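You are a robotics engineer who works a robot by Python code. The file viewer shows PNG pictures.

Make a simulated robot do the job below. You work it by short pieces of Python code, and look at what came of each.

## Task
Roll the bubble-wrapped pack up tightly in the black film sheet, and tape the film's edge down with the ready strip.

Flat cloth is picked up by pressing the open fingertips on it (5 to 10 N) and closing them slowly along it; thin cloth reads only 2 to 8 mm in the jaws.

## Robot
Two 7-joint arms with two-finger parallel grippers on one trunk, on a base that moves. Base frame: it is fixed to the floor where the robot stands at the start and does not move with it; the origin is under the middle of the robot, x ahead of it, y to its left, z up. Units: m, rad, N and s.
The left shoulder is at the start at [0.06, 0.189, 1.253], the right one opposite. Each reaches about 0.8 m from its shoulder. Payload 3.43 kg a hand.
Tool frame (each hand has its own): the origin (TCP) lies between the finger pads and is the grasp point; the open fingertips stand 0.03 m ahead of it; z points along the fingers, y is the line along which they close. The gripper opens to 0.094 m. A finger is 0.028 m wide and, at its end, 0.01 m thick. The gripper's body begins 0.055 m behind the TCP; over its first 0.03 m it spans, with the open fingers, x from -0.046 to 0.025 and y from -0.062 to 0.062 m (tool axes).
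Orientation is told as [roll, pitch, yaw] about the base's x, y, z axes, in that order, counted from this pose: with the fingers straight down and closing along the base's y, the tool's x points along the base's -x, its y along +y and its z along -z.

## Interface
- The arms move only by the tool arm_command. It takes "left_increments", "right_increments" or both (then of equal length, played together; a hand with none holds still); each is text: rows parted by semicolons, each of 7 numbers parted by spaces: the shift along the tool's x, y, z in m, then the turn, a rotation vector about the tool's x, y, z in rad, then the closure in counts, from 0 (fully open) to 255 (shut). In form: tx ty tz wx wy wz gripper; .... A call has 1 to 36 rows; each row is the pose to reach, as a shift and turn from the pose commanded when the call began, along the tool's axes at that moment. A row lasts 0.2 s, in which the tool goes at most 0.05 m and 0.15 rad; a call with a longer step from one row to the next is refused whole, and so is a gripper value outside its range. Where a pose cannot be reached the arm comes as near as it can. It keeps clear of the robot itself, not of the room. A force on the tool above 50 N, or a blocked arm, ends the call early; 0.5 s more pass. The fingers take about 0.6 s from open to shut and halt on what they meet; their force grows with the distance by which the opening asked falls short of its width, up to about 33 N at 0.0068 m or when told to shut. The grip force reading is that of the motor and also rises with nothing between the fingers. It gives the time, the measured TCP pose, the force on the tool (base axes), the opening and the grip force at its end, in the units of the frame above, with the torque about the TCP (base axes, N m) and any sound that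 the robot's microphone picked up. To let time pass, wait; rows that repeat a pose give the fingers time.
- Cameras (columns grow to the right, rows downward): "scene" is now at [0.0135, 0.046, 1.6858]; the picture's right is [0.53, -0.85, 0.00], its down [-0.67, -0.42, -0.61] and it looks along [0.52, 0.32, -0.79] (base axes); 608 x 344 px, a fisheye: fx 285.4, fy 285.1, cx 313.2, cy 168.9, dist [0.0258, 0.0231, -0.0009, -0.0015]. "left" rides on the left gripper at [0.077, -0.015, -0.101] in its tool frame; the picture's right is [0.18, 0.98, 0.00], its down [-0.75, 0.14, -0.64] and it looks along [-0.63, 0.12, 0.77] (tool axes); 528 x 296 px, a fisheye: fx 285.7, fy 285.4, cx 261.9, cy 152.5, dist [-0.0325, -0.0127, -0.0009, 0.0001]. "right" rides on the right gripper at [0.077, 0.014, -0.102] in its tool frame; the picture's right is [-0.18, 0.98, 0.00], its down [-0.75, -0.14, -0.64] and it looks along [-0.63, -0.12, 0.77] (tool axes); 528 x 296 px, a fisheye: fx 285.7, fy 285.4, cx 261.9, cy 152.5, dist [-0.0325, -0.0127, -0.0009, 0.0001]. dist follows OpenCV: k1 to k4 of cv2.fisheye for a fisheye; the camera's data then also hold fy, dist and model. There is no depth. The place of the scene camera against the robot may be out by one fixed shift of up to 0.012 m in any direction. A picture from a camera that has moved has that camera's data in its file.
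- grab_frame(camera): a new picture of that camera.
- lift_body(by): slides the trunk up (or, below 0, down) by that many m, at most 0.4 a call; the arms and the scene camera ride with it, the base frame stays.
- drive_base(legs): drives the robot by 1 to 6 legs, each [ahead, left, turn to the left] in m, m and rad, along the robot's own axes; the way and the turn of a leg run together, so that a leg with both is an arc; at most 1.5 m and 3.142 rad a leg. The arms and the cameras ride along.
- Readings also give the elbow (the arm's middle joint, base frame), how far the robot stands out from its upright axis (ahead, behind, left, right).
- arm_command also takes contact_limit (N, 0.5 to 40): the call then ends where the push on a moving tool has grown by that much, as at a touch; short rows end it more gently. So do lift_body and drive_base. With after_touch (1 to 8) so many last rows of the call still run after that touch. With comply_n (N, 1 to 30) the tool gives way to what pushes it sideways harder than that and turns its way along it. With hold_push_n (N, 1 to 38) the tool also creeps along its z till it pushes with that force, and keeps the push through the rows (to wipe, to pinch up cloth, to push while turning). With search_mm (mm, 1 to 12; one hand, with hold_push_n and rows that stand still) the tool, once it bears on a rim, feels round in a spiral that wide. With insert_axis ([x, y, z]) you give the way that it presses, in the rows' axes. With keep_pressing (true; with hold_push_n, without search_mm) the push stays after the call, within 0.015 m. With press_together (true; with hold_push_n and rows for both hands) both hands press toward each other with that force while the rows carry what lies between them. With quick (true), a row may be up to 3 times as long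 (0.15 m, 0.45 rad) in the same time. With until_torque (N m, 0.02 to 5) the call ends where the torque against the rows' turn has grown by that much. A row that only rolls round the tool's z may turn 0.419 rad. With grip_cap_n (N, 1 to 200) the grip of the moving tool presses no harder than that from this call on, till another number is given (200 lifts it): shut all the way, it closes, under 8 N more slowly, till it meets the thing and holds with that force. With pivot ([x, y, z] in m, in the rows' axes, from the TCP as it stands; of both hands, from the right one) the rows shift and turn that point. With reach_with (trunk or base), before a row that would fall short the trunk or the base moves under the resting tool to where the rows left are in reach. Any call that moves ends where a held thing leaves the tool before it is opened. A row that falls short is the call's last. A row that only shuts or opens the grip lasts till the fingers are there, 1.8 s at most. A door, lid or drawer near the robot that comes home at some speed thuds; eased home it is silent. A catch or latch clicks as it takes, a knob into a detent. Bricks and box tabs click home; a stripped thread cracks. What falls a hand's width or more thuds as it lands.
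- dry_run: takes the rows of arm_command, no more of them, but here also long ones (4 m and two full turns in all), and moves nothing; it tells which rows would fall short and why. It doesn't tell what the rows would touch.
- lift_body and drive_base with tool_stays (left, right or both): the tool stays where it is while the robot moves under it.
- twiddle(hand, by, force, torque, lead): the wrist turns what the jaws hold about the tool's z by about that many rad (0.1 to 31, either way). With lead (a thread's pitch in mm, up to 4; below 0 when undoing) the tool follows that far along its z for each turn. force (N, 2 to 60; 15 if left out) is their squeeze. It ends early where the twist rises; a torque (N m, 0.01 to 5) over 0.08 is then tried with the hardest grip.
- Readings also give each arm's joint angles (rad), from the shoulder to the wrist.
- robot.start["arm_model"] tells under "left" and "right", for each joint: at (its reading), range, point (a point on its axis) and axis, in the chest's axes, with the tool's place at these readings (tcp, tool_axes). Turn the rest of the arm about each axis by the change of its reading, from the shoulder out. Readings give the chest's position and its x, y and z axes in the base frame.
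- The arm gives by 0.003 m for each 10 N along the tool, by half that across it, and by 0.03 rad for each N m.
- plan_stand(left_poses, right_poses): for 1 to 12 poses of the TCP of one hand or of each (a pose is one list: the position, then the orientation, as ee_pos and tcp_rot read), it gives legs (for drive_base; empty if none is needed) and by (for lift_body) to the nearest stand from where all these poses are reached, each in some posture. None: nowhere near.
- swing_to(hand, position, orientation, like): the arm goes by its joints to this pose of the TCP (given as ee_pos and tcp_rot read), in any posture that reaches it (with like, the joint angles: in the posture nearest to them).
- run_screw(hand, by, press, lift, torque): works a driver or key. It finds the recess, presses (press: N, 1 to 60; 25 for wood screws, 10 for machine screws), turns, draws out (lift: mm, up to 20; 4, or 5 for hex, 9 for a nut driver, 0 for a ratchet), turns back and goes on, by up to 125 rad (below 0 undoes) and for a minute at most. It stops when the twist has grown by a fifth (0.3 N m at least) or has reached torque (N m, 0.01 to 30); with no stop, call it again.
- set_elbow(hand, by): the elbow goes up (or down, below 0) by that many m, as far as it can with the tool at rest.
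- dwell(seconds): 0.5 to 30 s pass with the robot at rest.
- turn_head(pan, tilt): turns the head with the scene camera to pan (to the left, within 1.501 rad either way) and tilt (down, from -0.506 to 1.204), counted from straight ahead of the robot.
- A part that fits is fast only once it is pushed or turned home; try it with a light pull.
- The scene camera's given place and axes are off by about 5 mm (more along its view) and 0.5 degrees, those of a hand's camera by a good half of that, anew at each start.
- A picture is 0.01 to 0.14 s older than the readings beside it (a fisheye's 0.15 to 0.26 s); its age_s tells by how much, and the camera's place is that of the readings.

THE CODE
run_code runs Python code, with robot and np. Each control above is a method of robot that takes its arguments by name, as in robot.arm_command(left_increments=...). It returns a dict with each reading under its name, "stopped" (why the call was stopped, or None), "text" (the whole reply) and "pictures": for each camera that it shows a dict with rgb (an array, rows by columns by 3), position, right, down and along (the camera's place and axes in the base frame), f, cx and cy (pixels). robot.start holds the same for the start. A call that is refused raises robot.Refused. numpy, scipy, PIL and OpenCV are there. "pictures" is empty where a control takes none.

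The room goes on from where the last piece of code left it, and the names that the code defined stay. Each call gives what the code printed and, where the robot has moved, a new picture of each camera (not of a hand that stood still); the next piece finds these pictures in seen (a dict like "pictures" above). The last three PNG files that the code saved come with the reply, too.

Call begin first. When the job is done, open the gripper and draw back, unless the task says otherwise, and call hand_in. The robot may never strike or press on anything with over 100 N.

Request:
begin()

```text
The code runs in /workdir/runs/start0.
time_s: 0.0
left_ee_pos: [0.4553, 0.3665, 1.058]
left_tcp_rot: [-0.003, 0.003, -0.002]
left_wrist_force: [0.6, -0.1, -0.2]
left_moment: [0.0, -0.01, -0.01]
left_gripper_width: 0.0939
left_finger_force: 0.1
left_joint angles: [0.424, 0.611, 0.284, 1.576, 0.0, 0.67, -0.424]
left_elbow: [0.275, 0.2862, 1.4544]
right_ee_pos: [0.2841, -0.0367, 1.1446]
right_tcp_rot: [-0.002, 0.001, 0.0]
right_wrist_force: [0.0, 0.1, 0.2]
right_moment: [-0.02, -0.03, -0.03]
right_gripper_width: 0.0939
right_finger_force: 0.1
right_joint angles: [-0.595, 0.016, 0.298, 2.211, 0.0, 0.616, 0.595]
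right_elbow: [0.133, -0.1405, 1.5507]
trunk travel left (down, up): [-0.825, 0.165]
robot x, y, heading: [0.0004, 0.0011, 0.0]
stands out: [0.508, 0.23, 0.429, 0.279]
chest position: [0.0017, 0.0018, 1.2532]
chest axes: [[1.0, 0.0, -0.0013], [0.0, 1.0, -0.0009], [0.0013, 0.0009, 1.0]]
head pan, tilt: [0.557, 0.918]
at 0 s; pictures: scene, right, left
```

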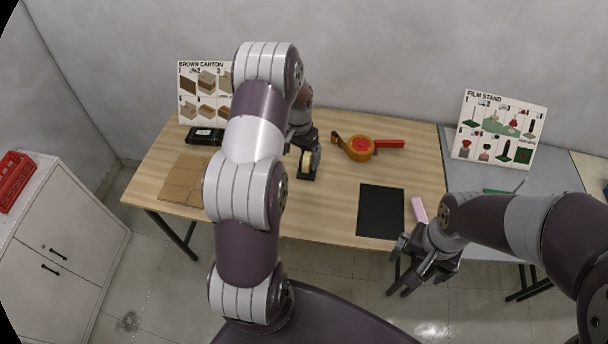

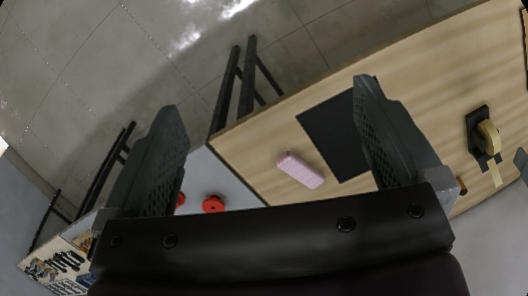

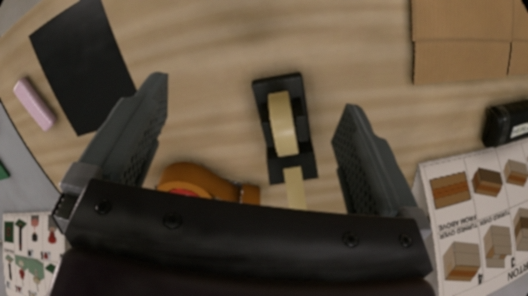

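```python
import json
from PIL import Image
s=robot.start
for k,v in s.items():
    if k not in('pictures','text'): print(k, v if len(str(v))<3000 else str(v)[:3000])
for c,p in s['pictures'].items():
    print(c,{k:(v if k!='rgb' else v.shape) for k,v in p.items()})
def up(p,name,box=None,sc=3):
    im=Image.fromarray(p['rgb'] if isinstance(p,dict) else p)
    if box: im=im.crop(box)
    im=im.resize((int(im.width*sc),int(im.height*sc)),Image.LANCZOS); im.save(name)
up(s['pictures']['scene'],'a.png',(150,40,560,300),3)
up(s['pictures']['left'],'b.png',None,2.5)
up(s['pictures']['right'],'c.png',None,2.5)
```

```text
stopped None
time_s 0.0
left_ee_pos [0.4553, 0.3665, 1.058]
left_tcp_rot [-0.003, 0.003, -0.002]
left_wrist_force [0.6, -0.1, -0.2]
left_moment [0.0, -0.01, -0.01]
left_gripper_width 0.0939
left_finger_force 0.1
left_joint angles [0.424, 0.611, 0.284, 1.576, 0.0, 0.67, -0.424]
left_elbow [0.275, 0.2862, 1.4544]
right_ee_pos [0.2841, -0.0367, 1.1446]
right_tcp_rot [-0.002, 0.001, 0.0]
right_wrist_force [0.0, 0.1, 0.2]
right_moment [-0.02, -0.03, -0.03]
right_gripper_width 0.0939
right_finger_force 0.1
right_joint angles [-0.595, 0.016, 0.298, 2.211, 0.0, 0.616, 0.595]
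right_elbow [0.133, -0.1405, 1.5507]
trunk travel left (down, up) [-0.825, 0.165]
robot x, y, heading [0.0004, 0.0011, 0.0]
stands out [0.508, 0.23, 0.429, 0.279]
chest position [0.0017, 0.0018, 1.2532]
chest axes [[1.0, 0.0, -0.0013], [0.0, 1.0, -0.0009], [0.0013, 0.0009, 1.0]]
head pan, tilt [0.557, 0.918]
arm_model {'left': {'at': [0.42342, 0.61087, 0.28431, 1.57533, 0.00017, 0.67108, -0.42342], 'range': [[-2.25147, 2.25147], [-0.31416, 2.70526], [-0.45379, 1.65806], [0.03491, 2.56563], [-2.86234, 2.86234], [-2.00713, 0.95993], [-3.00197, 3.00197]], 'point': [[0.0585, 0.1878, -0.0994], [0.0584, 0.1877, 0.0006], [0.1413, 0.225, 0.1308], [0.2739, 0.2847, 0.2033], [0.3478, 0.318, 0.1572], [0.4523, 0.3651, 0.0134], [0.4524, 0.3652, -0.0566]], 'axis': [[-0.0013, -0.0009, 1.0], [-0.4108, 0.9117, 0.0003], [-0.4108, 0.9117, 0.0003], [-0.4108, 0.9117, 0.0003], [-0.5681, -0.2562, 0.7821], [-0.4109, 0.9117, 0.0002], [-0.0015, -0.0009, 1.0]], 'slides': [False, False, False, False, False, False, False], 'tcp': [0.4526, 0.3653, -0.1916], 'tool_axes': [[-1.0, 0.0, -0.0015], [0.0, 1.0, 0.0009], [0.0015, 0.0009, -1.0]]}, 'right': {'at': [-0.59498, 0.01518, 0.29915, 2.21168, -0.0007, 0.6154, 0.59568], 'range': [[-2.25147, 2.25147], [-0.31416, 2.70526], [-0.45379, 1.65806], [0.03491, 2.56563], [-2.86234, 2.86234], [-2.00713, 0.95993], [-3.00197, 3.00197]], 'point': [[0.0585, -0.1899, -0.0997], [0.0584, -0.19, 0.0003], [0.0602, -0.1888, 0.159], [0.128, -0.1429, 0.2994], [0.1929, -0.099, 0.2489], [0.281, -0.0393, 0.099], [0.2811, -0.0392, 0.029]], 'axis': [[0.0013, 0.0009, -1.0], [-0.5605, 0.8281, 0.0], [-0.5605, 0.8281, 0.0], [-0.5605, 0.8281, 0.0], [0.4793, 0.3245, -0.8155], [-0.561, 0.8278, -0.0003], [0.0017, 0.0008, -1.0]], 'slides': [False, False, False, False, False, False, False],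 'tcp': [0.2814, -0.0391, -0.106], 'tool_axes': [[-1.0, 0.0001, -0.0017], [0.0001, 1.0, 0.0008], [0.0017, 0.0008, -1.0]]}}
scene {'position': array([0.0135, 0.046 , 1.6858]), 'right': array([ 5.287e-01, -8.488e-01,  1.000e-04]), 'down': array([-0.6747, -0.4203, -0.6067]), 'along': array([ 0.515 ,  0.3207, -0.7949]), 'f': 285.4, 'cx': 313.2, 'cy': 168.9, 'fy': 285.1, 'dist': array([ 0.0258,  0.0231, -0.0009, -0.0015]), 'model': 'fisheye', 'age_s': 0.198, 'rgb': (344, 608, 3)}
right {'position': array([ 0.2071, -0.0251,  1.2481]), 'right': array([ 1.835e-01,  9.830e-01, -2.000e-04]), 'down': array([ 0.7545, -0.1408,  0.641 ]), 'along': array([ 0.6301, -0.1178, -0.7675]), 'f': 285.7, 'cx': 261.9, 'cy': 152.5, 'fy': 285.4, 'dist': array([-0.0325, -0.0127, -0.0009,  0.0001]), 'model': 'fisheye', 'age_s': 0.232, 'rgb': (296, 528, 3)}
left {'position': array([0.3778, 0.3531, 1.1588]), 'right': array([-0.1844,  0.9828,  0.    ]), 'down': array([0.7544, 0.1415, 0.6408]), 'along': array([ 0.6299,  0.1182, -0.7676]), 'f': 285.7, 'cx': 261.9, 'cy': 152.5, 'fy': 285.4, 'dist': array([-0.0325, -0.0127, -0.0009,  0.0001]), 'model': 'fisheye', 'age_s': 0.225, 'rgb': (296, 528, 3)}
at 0 s; pictures: a.png, b.png, c.png
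```

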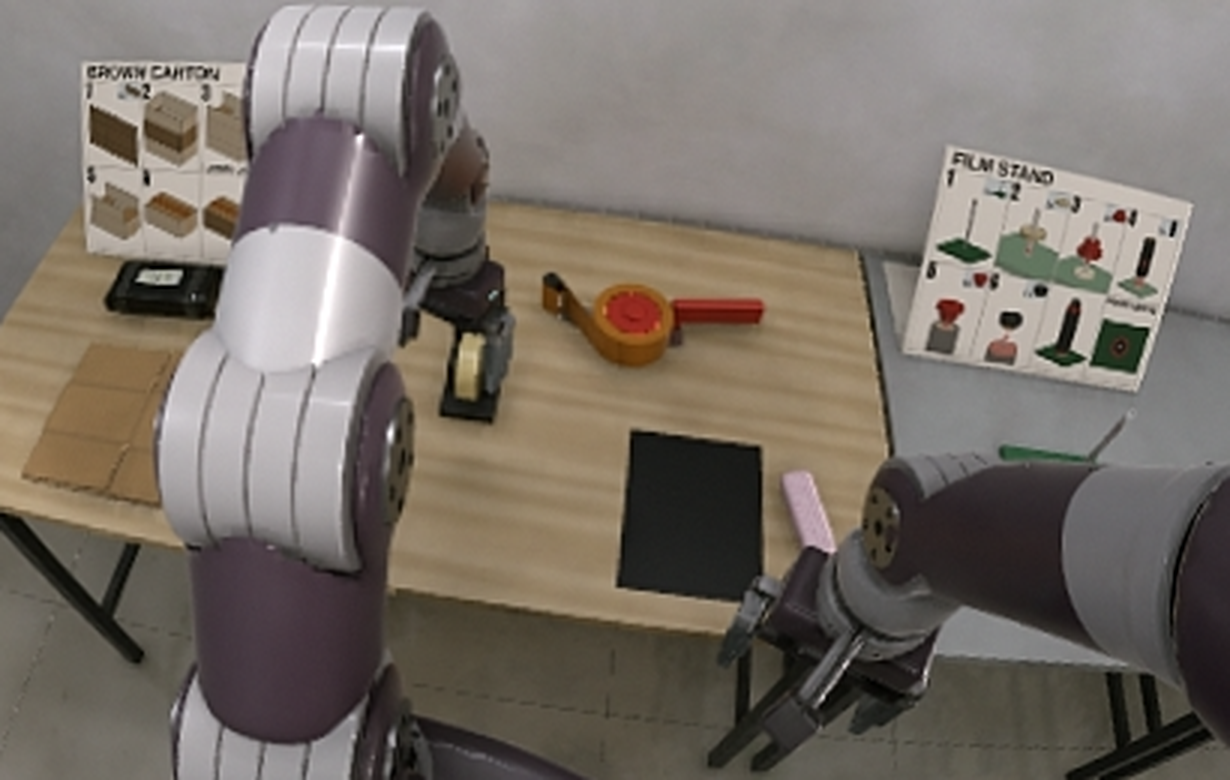

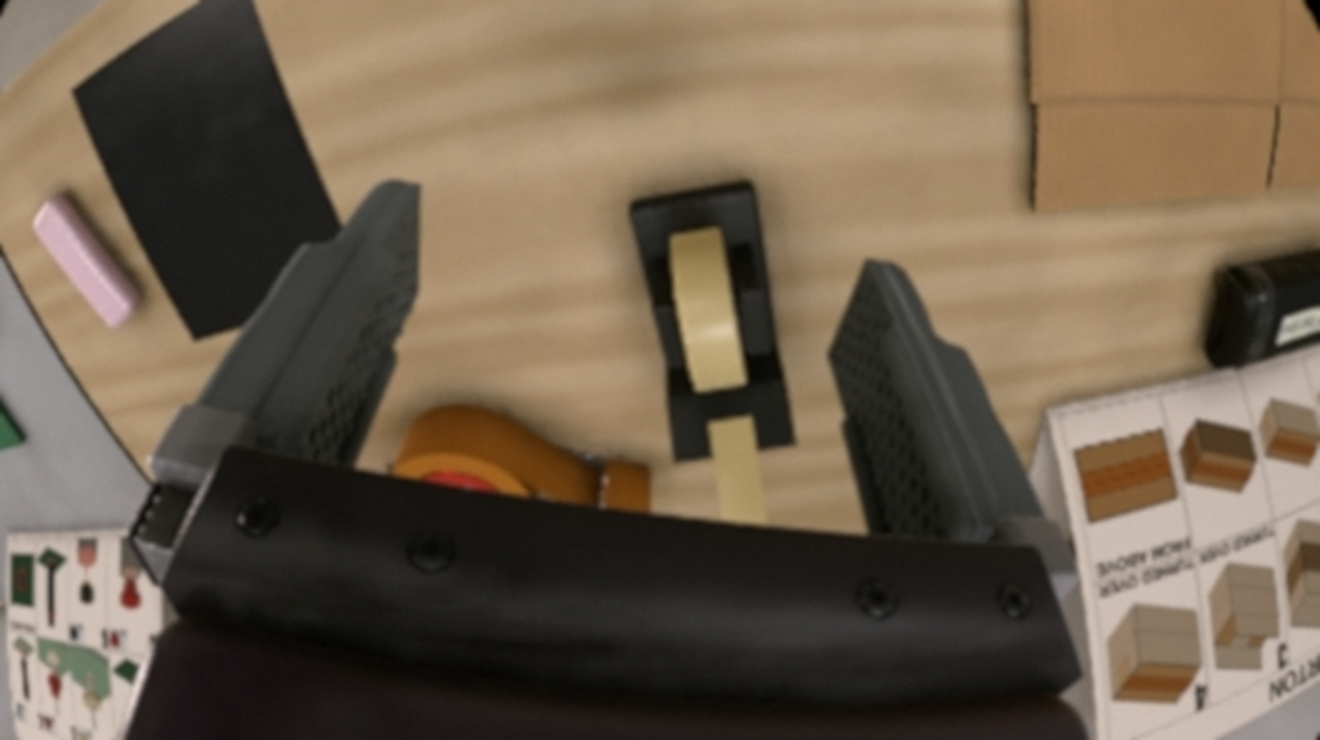

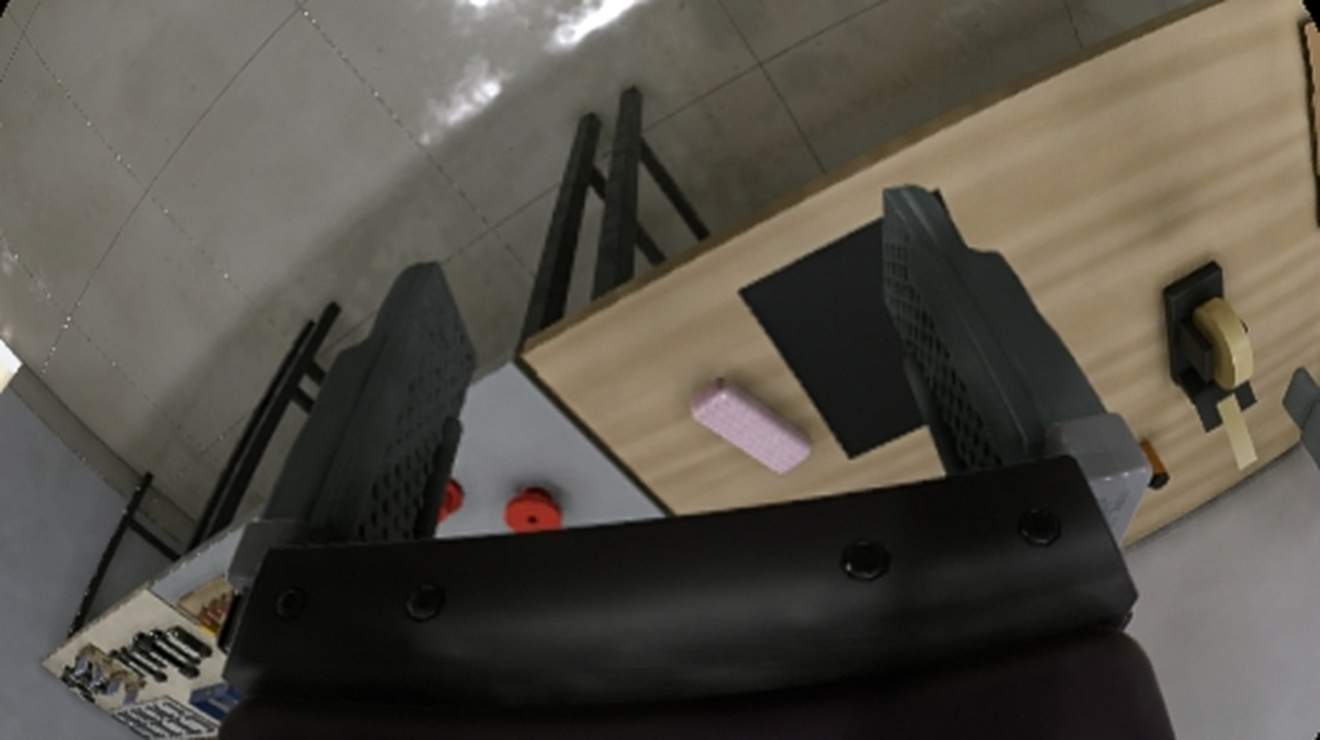

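```python
import cv2
from scipy.spatial.transform import Rotation as Rot
def KD(p): return np.array([[p['f'],0,p['cx']],[0,p['fy'],p['cy']],[0,0,1.]]), np.array(p['dist'],float)
def Rc(p): return np.array([p['right'],p['down'],p['along']],float).T
def ray(p,u,v):
    x=(u-p['cx'])/p['f']; y=(v-p['cy'])/p['fy']; td=np.hypot(x,y); k=p['dist']; t=td
    for _ in range(20):
        t=td/(1+k[0]*t**2+k[1]*t**4+k[2]*t**6+k[3]*t**8)
    d=np.array([np.sin(t)*x/max(td,1e-9),np.sin(t)*y/max(td,1e-9),np.cos(t)])
    return np.array(p['position'],float),Rc(p)@d
def proj(p,P):
    P=np.asarray(P,float); c=(P-np.array(p['position']))@Rc(p)
    r=np.hypot(c[...,0],c[...,1]); t=np.arctan2(r,c[...,2]); k=p['dist']
    td=t*(1+k[0]*t**2+k[1]*t**4+k[2]*t**6+k[3]*t**8); r=np.maximum(r,1e-12)
    return np.stack([p['cx']+p['f']*td*c[...,0]/r,p['cy']+p['fy']*td*c[...,1]/r],-1)
def onz(p,u,v,z):
    o,d=ray(p,u,v); return o+d*(z-o[2])/d[2]
def tri(*obs):
    A=np.zeros((3,3));b=np.zeros(3);rs=[]
    for p,u,v in obs:
        o,d=ray(p,u,v); M=np.eye(3)-np.outer(d,d);A+=M;b+=M@o;rs.append((o,M))
    X=np.linalg.solve(A,b); return X,[round(float(np.linalg.norm(M@(X-o))),4) for o,M in rs]
np.set_printoptions(precision=4,suppress=True)
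S,L,R_=[s['pictures'][k] for k in('scene','left','right')]
sc=lambda x,y:(S,150+x/3,40+y/3); l=lambda x,y:(L,x/2.5,y/2.5); r=lambda x,y:(R_,x/2.5,y/2.5)
print('near right',tri(l(74,92),r(738,291)))
print('far right',tri(sc(762,447),l(196,339),r(849,458)))
print('near left',tri(sc(617,586),r(939,190)))
print('strip end',tri(l(730,420),r(1226,402)))
```

```text
near right (array([ 0.5001, -0.0162,  0.7982]), [0.001, 0.001])
far right (array([0.6969, 0.0633, 0.7969]), [0.0072, 0.0026, 0.0054])
near left (array([0.4126, 0.1275, 0.835 ]), [0.0052, 0.0052])
strip end (array([0.6314, 0.4412, 0.8775]), [0.0026, 0.0026])
at 0 s; pictures: none, as the robot has not moved
```

```python
from PIL import ImageDraw
def ortho(p,z,c,half=(0.3,0.4),res=0.001,yaw=0,name=None,grid=0.05,gain=1.0):
    # picture: up = direction yaw, left = yaw+90
    n0=int(2*half[0]/res);n1=int(2*half[1]/res)
    a=half[0]-np.arange(n0)*res; b=half[1]-np.arange(n1)*res
    A,B=np.meshgrid(a,b,indexing='ij')
    cs,sn=np.cos(yaw),np.sin(yaw)
    P=np.stack([c[0]+A*cs-B*sn,c[1]+A*sn+B*cs,np.full_like(A,z)],-1)
    uv=proj(p,P).astype(np.float32)
    im=cv2.remap(p['rgb'],uv[...,0],uv[...,1],cv2.INTER_CUBIC)
    if gain!=1: im=(255*(im/255.)**(1/gain)).astype(np.uint8)
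    im=Image.fromarray(im); d=ImageDraw.Draw(im)
    if grid and yaw==0:
        for x in np.arange(np.ceil((c[0]-half[0])/grid)*grid,c[0]+half[0],grid):
            i=(c[0]+half[0]-x)/res; d.line([(0,i),(12,i)],fill=(0,255,255)); d.text((14,i-5),'%.2f'%x,fill=(0,255,255))
            for y in np.arange(np.ceil((c[1]-half[1])/grid)*grid,c[1]+half[1],grid):
                j=(c[1]+half[1]-y)/res; d.ellipse([j-1,i-1,j+1,i+1],fill=(0,255,255))
        for y in np.arange(np.ceil((c[1]-half[1])/grid)*grid,c[1]+half[1],grid):
            j=(c[1]+half[1]-y)/res; d.text((j-12,2),'%.2f'%y,fill=(0,255,255))
    if name: im.save(name)
    return im
ortho(S,0.8,(0.55,0.25),(0.45,0.6),name='a.png',grid=0.1)
ortho(L,0.8,(0.55,0.25),(0.45,0.6),name='b.png',grid=0.1)
ortho(R_,0.8,(0.55,0.25),(0.45,0.6),name='c.png',grid=0.1);
```

```text
at 0 s; pictures: a.png, b.png, c.png
```

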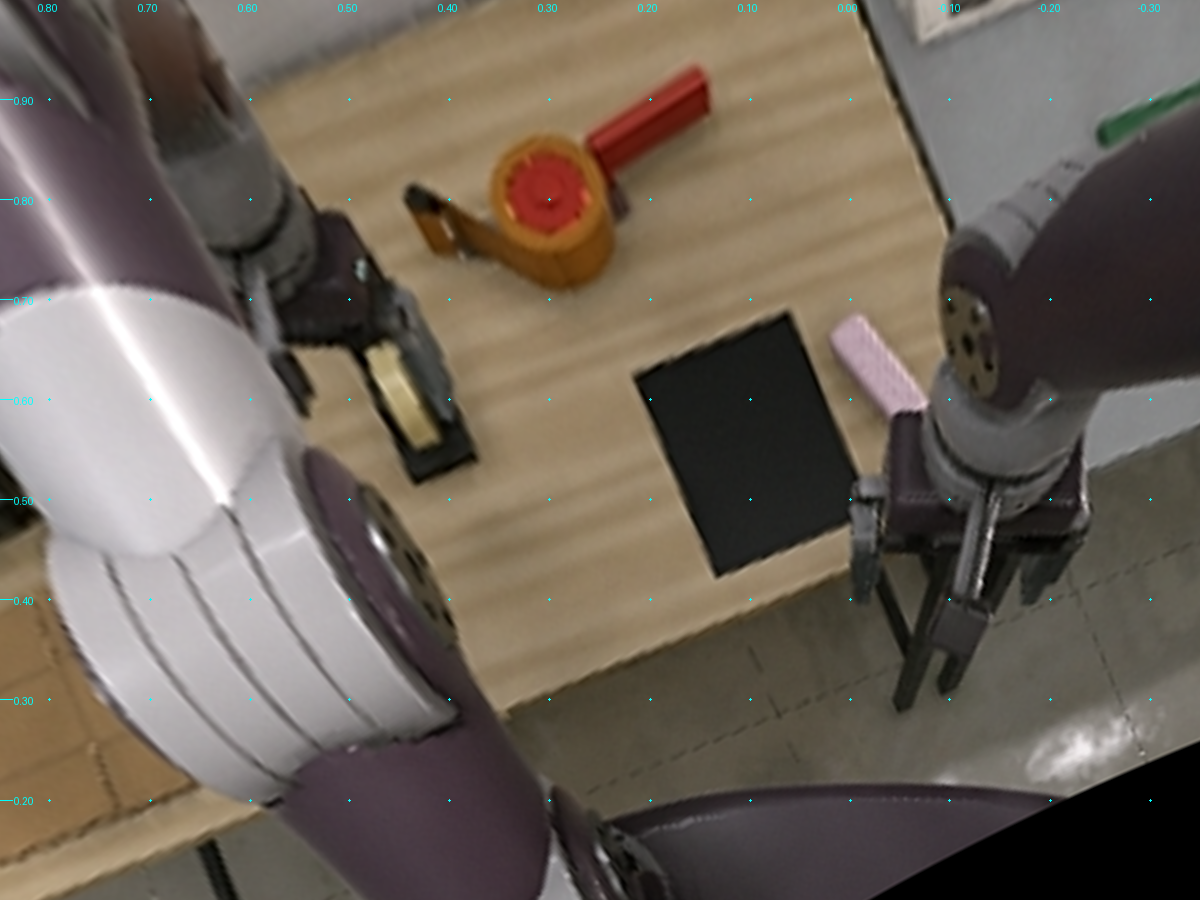

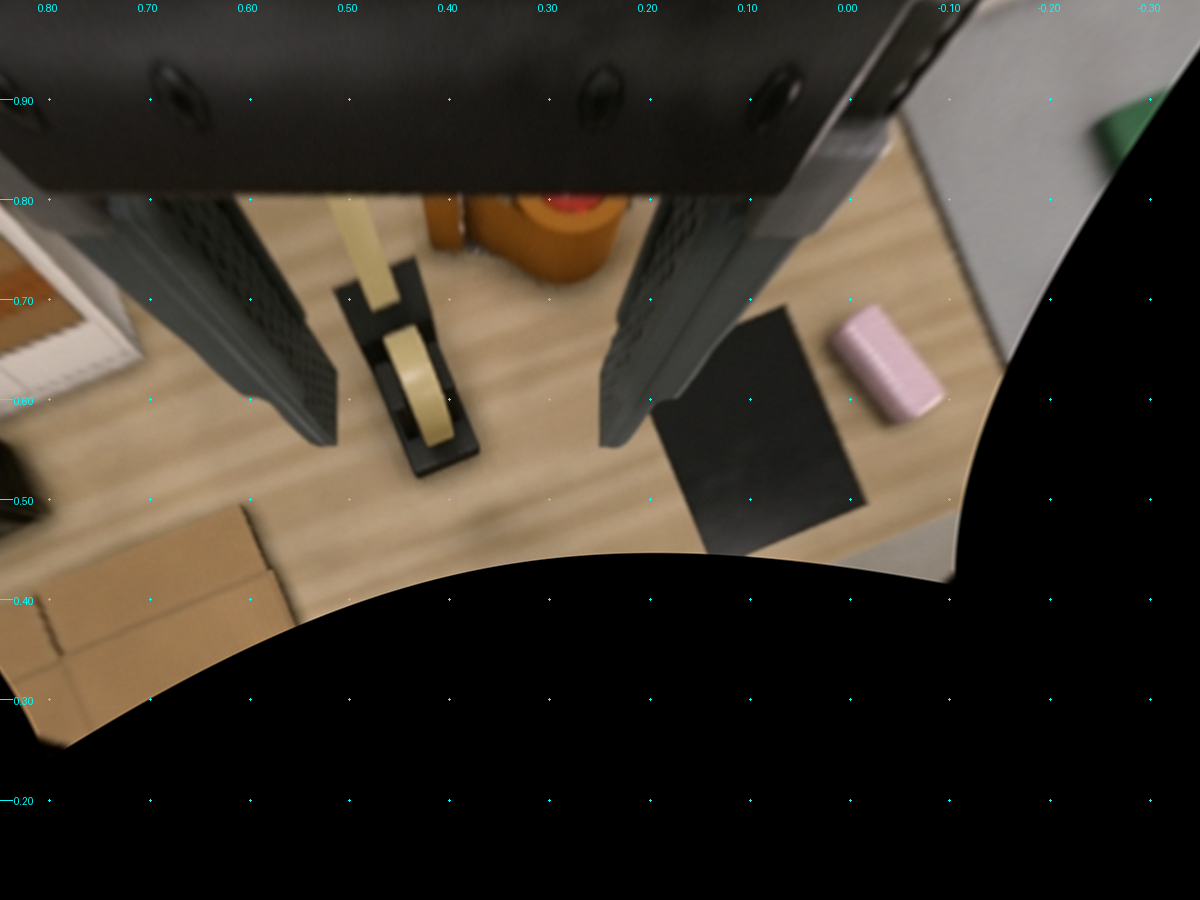

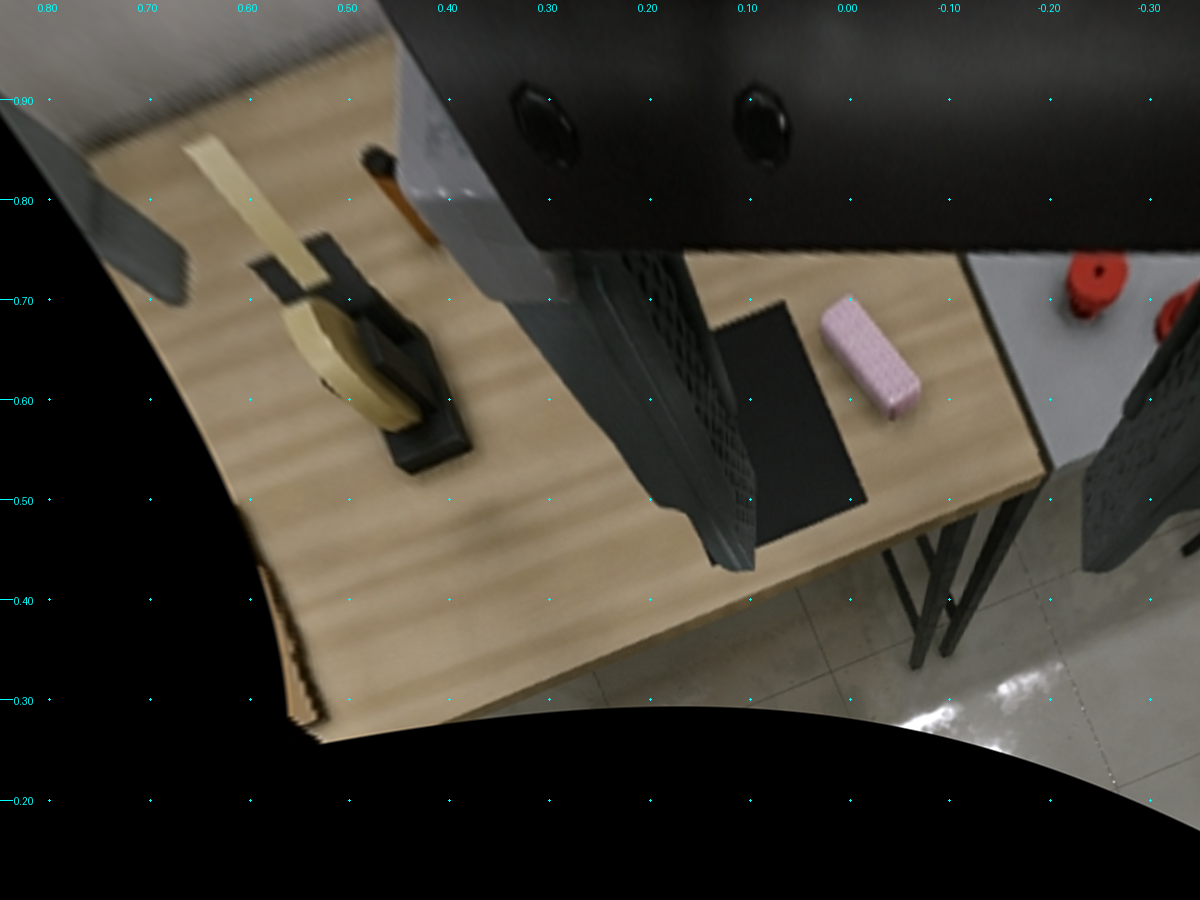

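```python
R0=np.diag([-1.,1,-1])
TH=0.40
RT=Rot.from_euler('z',TH).as_matrix()   # table frame (u,v,z) -> base
def W(p): return RT@np.asarray(p,float)
def T(p): return RT.T@np.asarray(p,float)
st={'r':robot.start}
grip={'left':0,'right':0}
def upd(r):
    if 'left_ee_pos' in r: st['r']=r
    return r
def pose(h):
    r=st['r']; return np.array(r[h+'_ee_pos'],float), Rot.from_euler('xyz',r[h+'_tcp_rot']).as_matrix()@R0
def tpose(h):
    p,R=pose(h); return T(p),RT.T@R
def rpy(R): return Rot.from_matrix(R@R0.T).as_euler('xyz')
def ori(roll=0,pitch=0,yaw=0): return Rot.from_euler('xyz',[roll,pitch,yaw]).as_matrix()@R0   # in table frame
def show(r=None,hs=('left','right')):
    r=r or st['r']
    print('t',r.get('time_s'),'stopped:',r.get('stopped'))
    for h in hs:
        p,R=tpose(h); print(' ',h,'p',p,'z',R[:,2].round(3),'y',R[:,1].round(3),'F',T(r[h+'_wrist_force']).round(1),'w',r[h+'_gripper_width'],'gf',r[h+'_finger_force'],'q',r[h+'_joint angles'])
    for ln in r['text'].split('\n'):
        if any(w in ln.lower() for w in('sound','short','heard','click','thud','left the','mean')): print('  >>',ln)
r=upd(robot.drive_base(legs=[[0,0,TH]])); print(r['text'])
```

```text
time_s: 1.8
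left_ee_pos: [0.2751, 0.5167, 1.0592]
left_tcp_rot: [-0.001, 0.001, 0.402]
left_wrist_force: [0.1, 0.3, 0.0]
left_moment: [0.0, -0.03, -0.01]
left_gripper_width: 0.0939
left_finger_force: 0.1
left_joint angles: [0.424, 0.614, 0.283, 1.573, 0.002, 0.674, -0.426]
left_elbow: [0.1424, 0.374, 1.4519]
right_ee_pos: [0.2763, 0.0774, 1.1467]
right_tcp_rot: [-0.001, 0.002, 0.404]
right_wrist_force: [0.3, 0.6, -0.4]
right_moment: [0.02, 0.02, -0.03]
right_gripper_width: 0.0939
right_finger_force: 0.0
right_joint angles: [-0.595, 0.017, 0.3, 2.21, -0.002, 0.616, 0.597]
right_elbow: [0.1727, -0.0787, 1.5536]
trunk travel left (down, up): [-0.825, 0.165]
robot x, y, heading: [-0.0009, 0.0003, 0.401]
stands out: [0.509, 0.264, 0.429, 0.279]
chest position: [0.0015, 0.0021, 1.2532]
chest axes: [[0.9197, 0.3926, -0.0014], [-0.3926, 0.9197, -0.0006], [0.0011, 0.0011, 1.0]]
head pan, tilt: [0.557, 0.918]
at 2 s; pictures: scene, right, left
```

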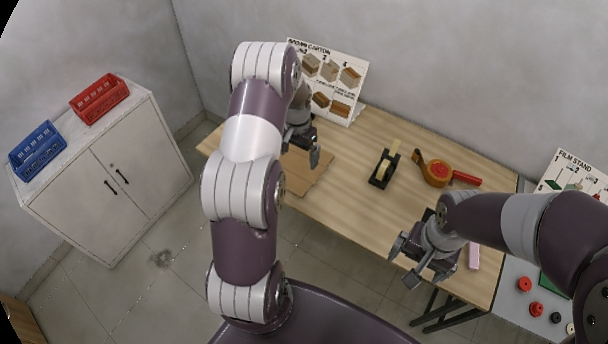

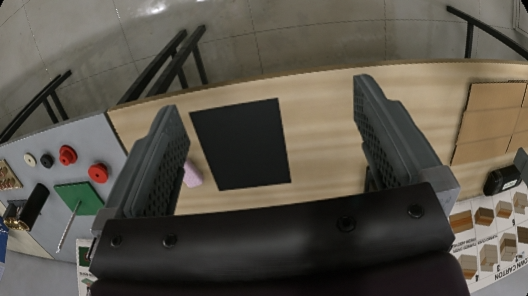

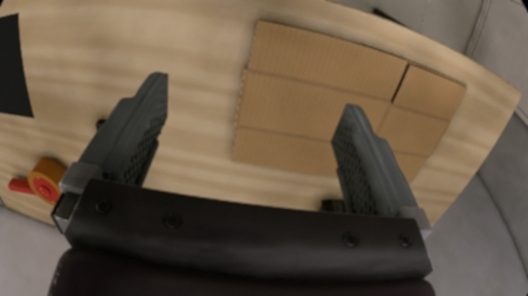

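```python
def interp(p0,R0_,wps,g0,dl=0.04,da=0.12):
    """wps: list of (p,R,g) in table frame; returns list of poses"""
    out=[];p,R,g=p0,R0_,g0
    for w in wps:
        p1=np.asarray(w[0],float) if w[0] is not None else p; R1=w[1] if w[1] is not None else R
        g1=w[2] if len(w)>2 and w[2] is not None else g
        rv=Rot.from_matrix(R.T@R1).as_rotvec()
        n=max(1,int(np.ceil(max(np.linalg.norm(p1-p)/dl,np.linalg.norm(rv)/da)-1e-6)))
        for i in range(1,n+1):
            t=i/n; out.append((p+(p1-p)*t,R@Rot.from_rotvec(rv*t).as_matrix(),g1))
        p,R,g=p1,R1,g1
    return out
def rows(p0,R,poses):
    return ';'.join(' '.join('%.5f'%x for x in list(R.T@(p-p0))+list(Rot.from_matrix(R.T@Q).as_rotvec()))+' %d'%round(g) for p,Q,g in poses)
cmd={'left':None,'right':None}
def cur(h,usecmd=False):
    return cmd[h] if (usecmd and cmd[h] is not None) else tpose(h)
def play(paths,usecmd=False,quiet=False,**kw):
    """paths: {hand:[poses]}"""
    n=max(len(v) for v in paths.values())
    paths={h:v+[v[-1]]*(n-len(v)) for h,v in paths.items()}
    base={h:cur(h,usecmd) for h in paths}
    for i in range(0,n,36):
        a={h+'_increments':rows(*base[h],v[i:i+36]) for h,v in paths.items()}
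        r=upd(robot.arm_command(**a,**kw))
        for h,v in paths.items():
            e=v[i:i+36][-1]; base[h]=(e[0],e[1]); grip[h]=e[2]
            cmd[h]=None if (r['stopped'] or 'hold_push_n' in kw) else base[h]
        if r['stopped']: break
    if not quiet: show(r,tuple(paths))
    return r
def path(h,wps,dl=0.04,da=0.12,usecmd=False):
    return interp(*cur(h,usecmd),wps,grip[h],dl,da)
def mv(h,p=None,R=None,g=None,dl=0.04,da=0.12,usecmd=False,**kw):
    return play({h:path(h,[(p,R,g)],dl,da,usecmd)},usecmd,**kw)
def mvs(h,wps,dl=0.04,da=0.12,usecmd=False,**kw):
    return play({h:path(h,wps,dl,da,usecmd)},usecmd,**kw)
def dry(h,wps):
    p0,R=tpose(h); ps=interp(p0,R,wps,grip[h],1,1)
    r=robot.dry_run(**{h+'_increments':rows(p0,R,ps)}); print(r['text']); return r
def tcam(p):
    q=dict(p)
    for k in('position','right','down','along'): q[k]=T(p[k])
    return q
def grab(c):
    r=robot.grab_frame(camera=c); return tcam(r['pictures'][c])
r=upd(robot.drive_base(legs=[[0.03,-0.13,0]])); show(r); print(r['robot x, y, heading'],T(list(r['robot x, y, heading'][:2])+[0]))
r=upd(robot.turn_head(pan=0,tilt=1.0))
mv('right',[0.50,-0.27,1.0],ori())
P1=grab('right'); S1=grab('scene')
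up(P1,'a.png',None,2.5)
ortho(S1,0.8,(0.65,-0.05),(0.3,0.4),res=0.0007,name='b.png');
```

```text
t 3.5 stopped: None
  left p [0.4849 0.2378 1.0579] z [-0.004 -0.    -1.   ] y [-0.007  1.     0.   ] F [0.1 0.2 0.1] w 0.0939 gf 0.0 q [0.424, 0.614, 0.283, 1.573, 0.0, 0.674, -0.424]
  right p [ 0.3148 -0.1681  1.146 ] z [-0.002 -0.    -1.   ] y [-0.007  1.    -0.   ] F [0.4 0.7 0. ] w 0.0939 gf 0.1 q [-0.595, 0.017, 0.3, 2.21, 0.0, 0.616, 0.595]
[0.0802, -0.107, 0.41] [ 0.0322 -0.1298  0.    ]
t 6.7 stopped: None
  right p [ 0.4995 -0.2715  0.9999] z [-0.01   0.003 -1.   ] y [0.001 1.    0.003] F [ 0.6 -0.4  1. ] w 0.0939 gf 0.1 q [-0.112, 0.674, 0.349, 1.634, 0.01, 0.49, 0.112]
at 7 s; pictures: scene, right, left, a.png, b.png
```

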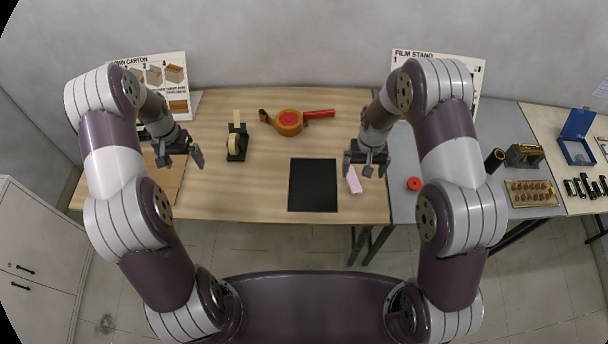

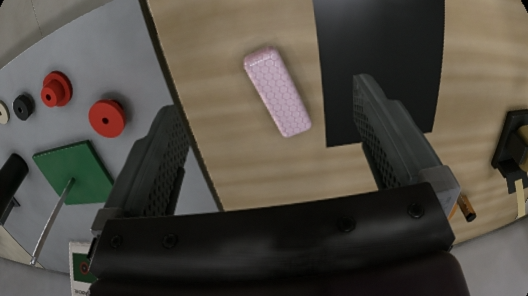

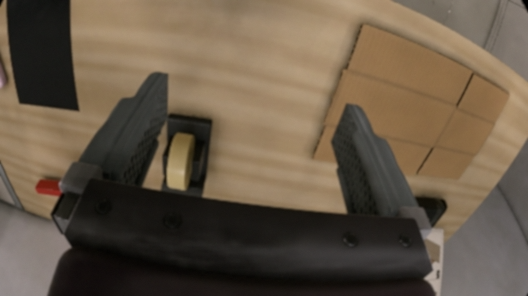

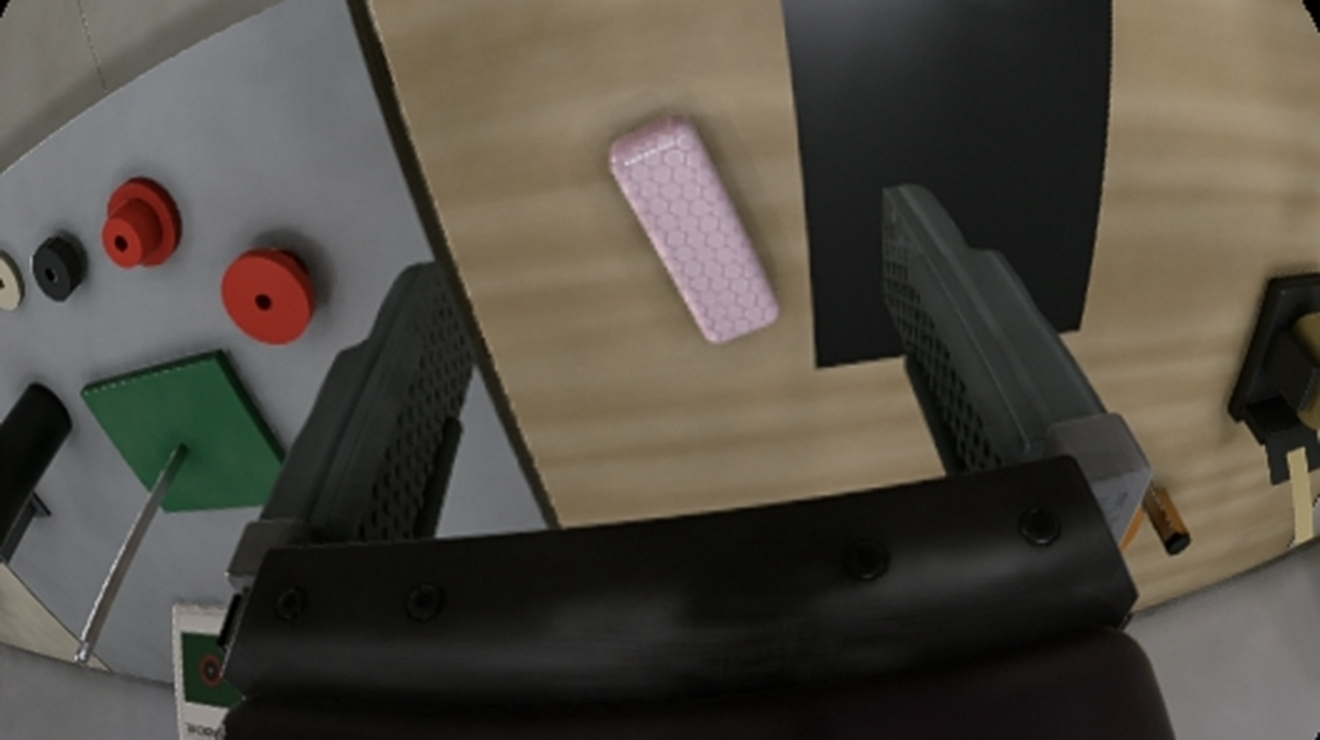

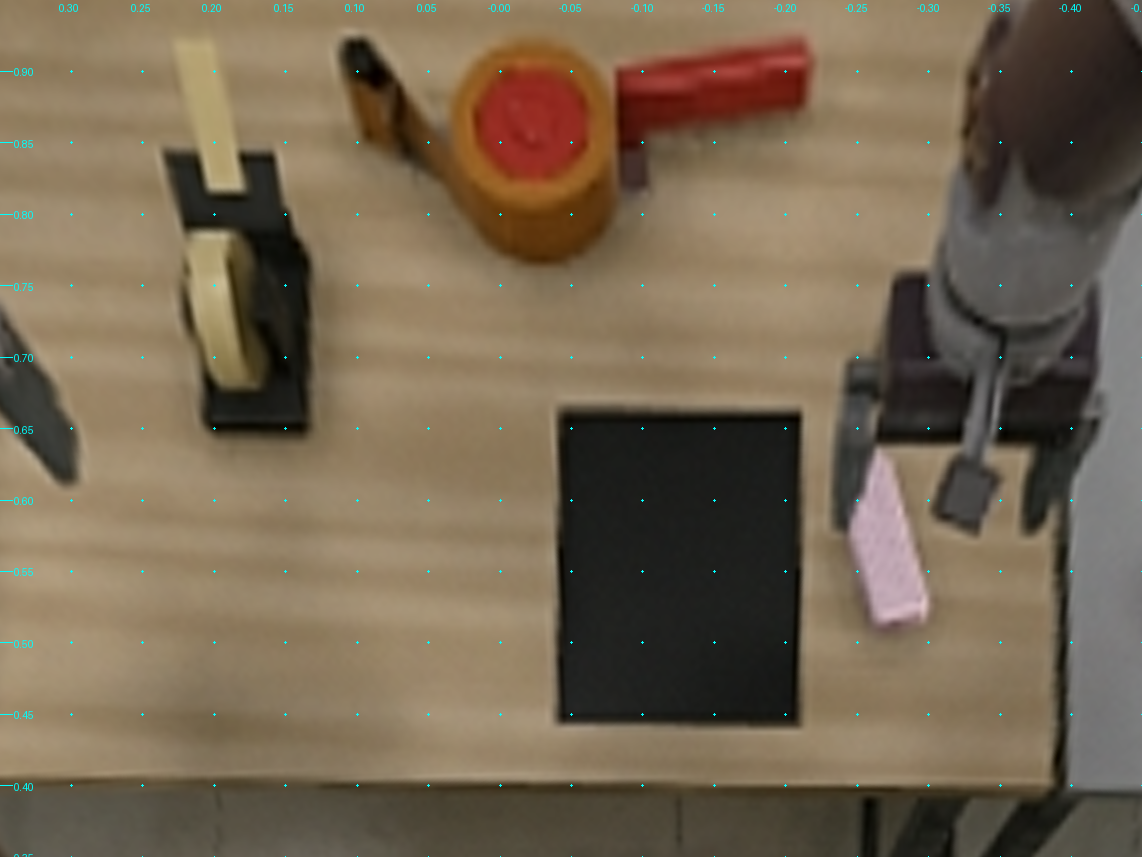

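```python
mv('right',[0.47,-0.27,0.87],ori(pitch=-0.2))
P2=grab('right')
mv('right',[0.56,-0.265,0.90],ori(pitch=0.3))
P3=grab('right')
up(P2,'a.png',None,2.5);up(P3,'b.png',None,2.5)
```

```text
t 8.6 stopped: None
  right p [ 0.4709 -0.269   0.8708] z [ 0.204 -0.005 -0.979] y [ 0.003  1.    -0.005] F [-0.5 -0.1 -1.2] w 0.0939 gf 0.0 q [-0.143, 0.565, 1.187, 1.124, -0.552, 0.07, 0.698]
t 10.2 stopped: None
  right p [ 0.5543 -0.2665  0.8986] z [-0.269 -0.    -0.963] y [-0.004  1.     0.001] F [ 0.3 -0.2  0. ] w 0.0939 gf 0.2 q [-0.094, 1.395, -0.042, 1.1, 0.037, 0.96, 0.073]
  >> right hand out of reach, approached as far as the arm can: row 5 (row 5: joint 6 at its end (1 is at the shoulder); short by 0.005 m and 0.017 rad)
at 10 s; pictures: scene, right, a.png, b.png
```

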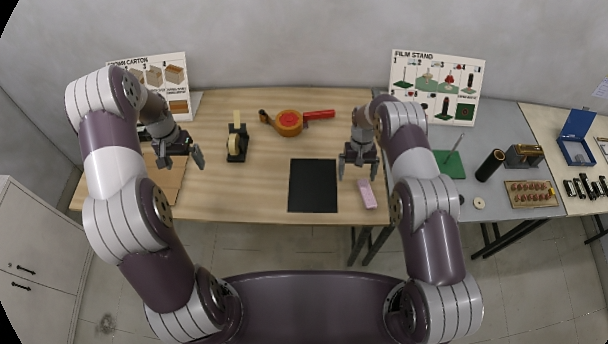

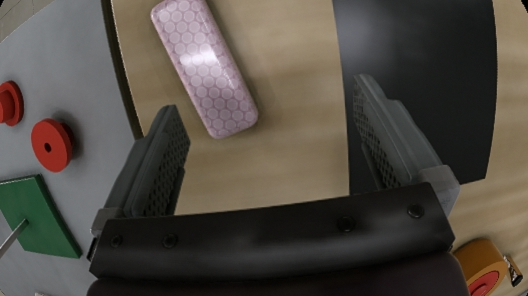

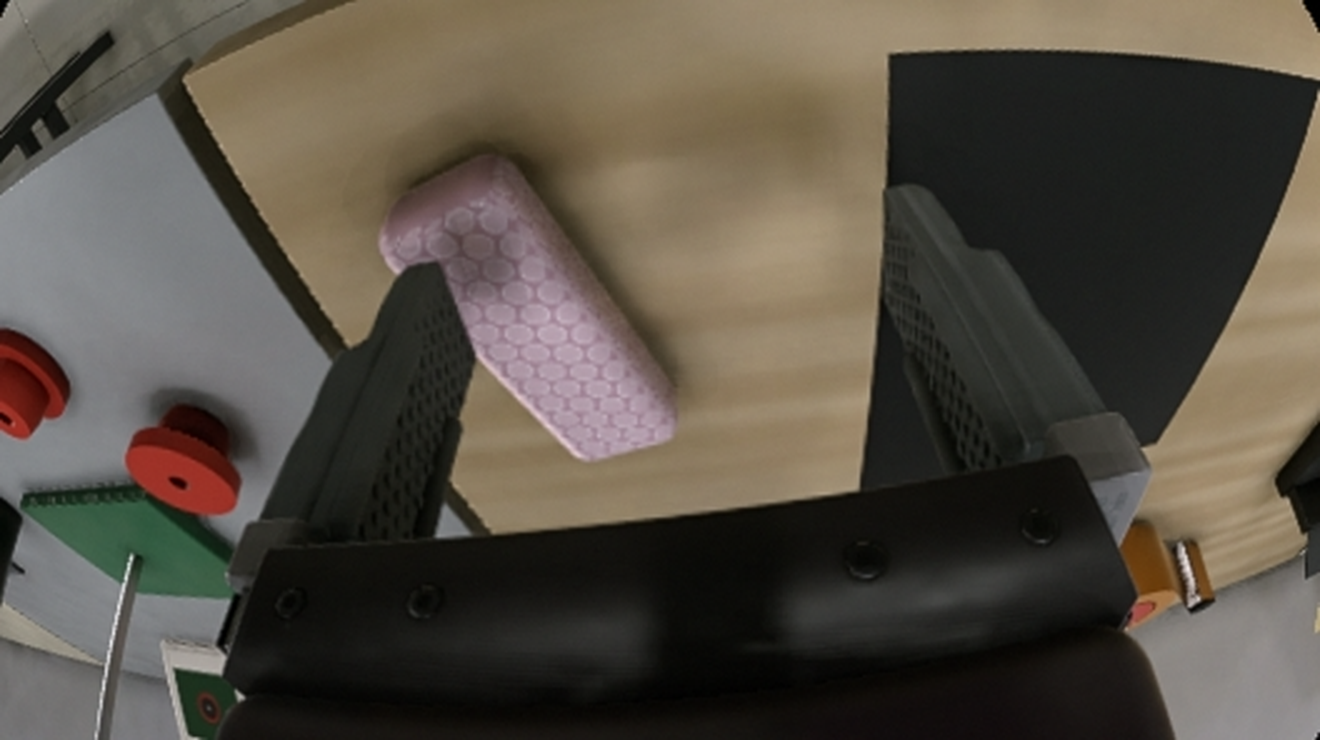

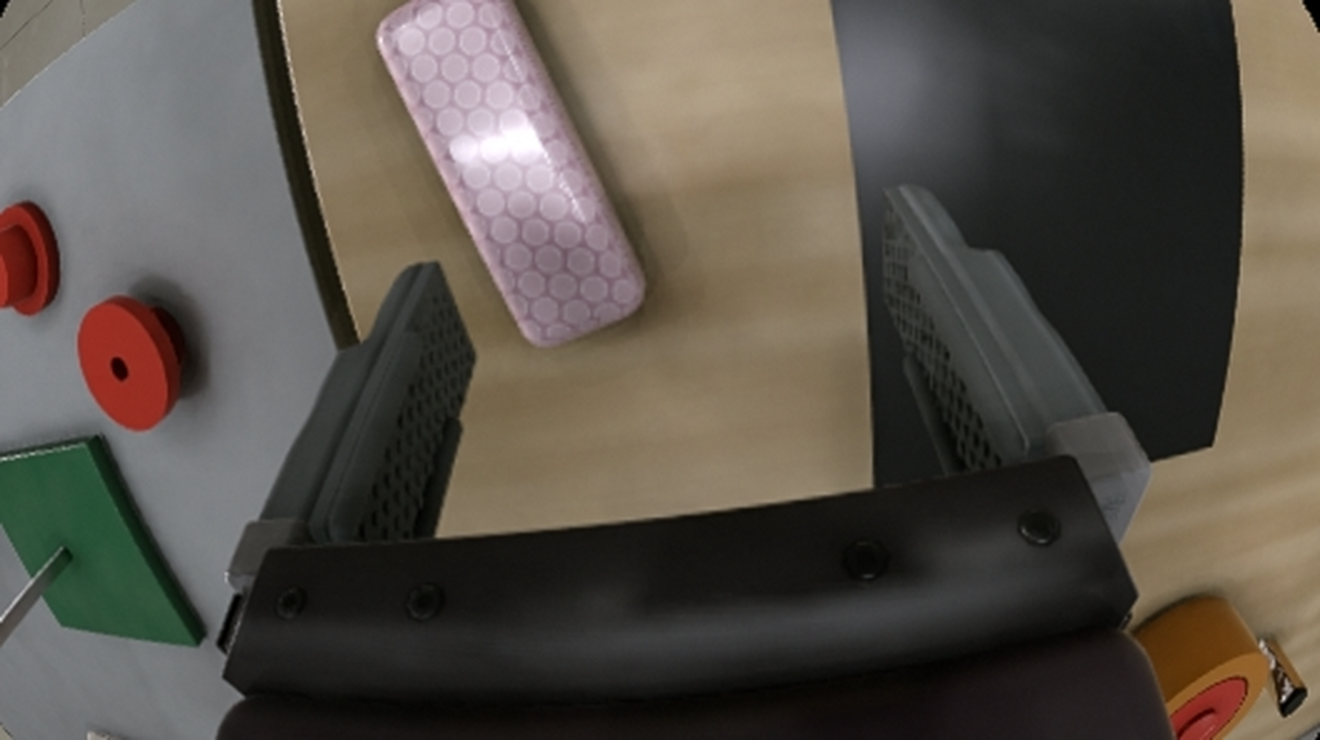

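```python
from scipy.optimize import minimize, least_squares
def pinkmask(p):
    a=p['rgb'].astype(int)
    m=((a[...,2]-a[...,1]>2)&(a[...,0]-a[...,1]>12)&(a[...,0]>80)&(a[...,2]>75)).astype(np.uint8)
    m=cv2.morphologyEx(m,cv2.MORPH_CLOSE,np.ones((5,5),np.uint8))
    n,lab,stt,_=cv2.connectedComponentsWithStats(m); k=1+np.argmax(stt[1:,4]); return (lab==k).astype(np.uint8)
sph=np.array([[np.cos(a)*np.cos(b),np.sin(a)*np.cos(b),np.sin(b)] for a in np.linspace(0,2*np.pi,16,endpoint=False) for b in np.linspace(-np.pi/2,np.pi/2,9)])
def boxpts(x,zt=0.8):
    u,v,yaw,Ln,Wd,H,rr=x
    c=np.array([[i*(Ln/2-rr),j*(Wd/2-rr),k*(H/2-rr)] for i in(-1,1) for j in(-1,1) for k in(-1,1)])
    P=(c[:,None]+rr*sph[None]).reshape(-1,3)
    return P@Rot.from_euler('z',yaw).as_matrix().T+[u,v,zt+H/2]
def norm(p,P):
    c=(P-p['position'])@Rc(p); return c[:,:2]/c[:,2:]
angs=np.linspace(0,2*np.pi,36,endpoint=False); D=np.stack([np.cos(angs),np.sin(angs)])
def sup(p):
    m=pinkmask(p); cs=cv2.findContours(m,cv2.RETR_EXTERNAL,cv2.CHAIN_APPROX_NONE)[0][0][:,0]
    P=np.array([sum(ray(p,*q)) for q in cs]); sv=norm(p,P)@D
    ok=cs[sv.argmax(0),1]>1
    return sv.max(0)+0.5/285,ok
sups=[(p,)+sup(p) for p in(P1,P2,P3)]
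f=lambda x:np.concatenate([((norm(p,boxpts(x[:7],x[7]))@D).max(0)-sv)[ok]*285 for p,sv,ok in sups]+[[(x[7]-0.8)*300]])
o=least_squares(f,[0.56,-0.26,0.25,0.11,0.037,0.025,0.006,0.8],loss='soft_l1',x_scale=0.01);print(o.x,np.abs(o.fun).mean())
# sheet corners
print(tri((P1,817/2.5,367/2.5),(tcam(R_),849/2.5,458/2.5)), tri((P1,1081/2.5,330/2.5),(P3,1213/2.5,446/2.5)))
print(onz(P2,889/2.5,54/2.5,.8),onz(P2,1318/2.5,80/2.5,.8),onz(P1,817/2.5,367/2.5,.8),onz(P1,1081/2.5,330/2.5,.8),onz(P3,1213/2.5,446/2.5,.8))
mv('right',[0.50,-0.33,1.0],ori())
mv('left',[0.72,0.16,1.0],ori(pitch=-0.1))
Q1=grab('left'); up(Q1,'a.png',None,2.5)
mv('left',[0.70,0.26,0.97],ori(yaw=-0.7,pitch=-0.2))
Q2=grab('left'); up(Q2,'b.png',None,2.5)
```

```text
[ 0.5199 -0.3093  0.258   0.1112  0.0373  0.0162  0.0081  0.8119] 16.396179368253858
(array([ 0.6819, -0.2132,  0.7906]), [0.0008, 0.0008]) (array([ 0.6513, -0.0673,  0.8294]), [0.001, 0.001])
[ 0.4547 -0.2077  0.8   ] [ 0.4558 -0.0368  0.8   ] [ 0.6751 -0.2143  0.8   ] [ 0.677  -0.0459  0.8   ] [ 0.6725 -0.0396  0.8   ]
t 11.5 stopped: None
  right p [ 0.4987 -0.3319  0.9989] z [ 0.004  0.004 -1.   ] y [-0.004  1.     0.004] F [0.3 0.9 0.5] w 0.0939 gf 0.0 q [0.04, 0.787, 0.143, 1.778, 0.014, 0.431, -0.049]
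t 13.9 stopped: None
  left p [0.6531 0.1789 1.016 ] z [ 0.071 -0.005 -0.997] y [-0.003  1.    -0.005] F [-0.2 -0.   0.7] w 0.0939 gf 0.1 q [0.211, 1.192, 0.07, 0.846, 0.023, 0.963, -0.229]
  >> left hand out of reach, approached as far as the arm can: row 6 (row 6: joint 6 at its end (1 is at the shoulder); short by 0.037 m and 0.017 rad)
t 14.8 stopped: None
  left p [0.6591 0.1957 1.0092] z [ 0.098 -0.018 -0.995] y [ 0.144  0.99  -0.004] F [-0.3 -0.1  0.3] w 0.0939 gf 0.1 q [0.244, 1.257, 0.035, 0.794, 0.052, 0.963, -0.422]
  >> left hand out of reach, approached as far as the arm can: row 2 (row 2: joint 6 at its end (1 is at the shoulder); short by 0.014 m and 0.087 rad)
at 15 s; pictures: scene, right, left, a.png, b.png
```

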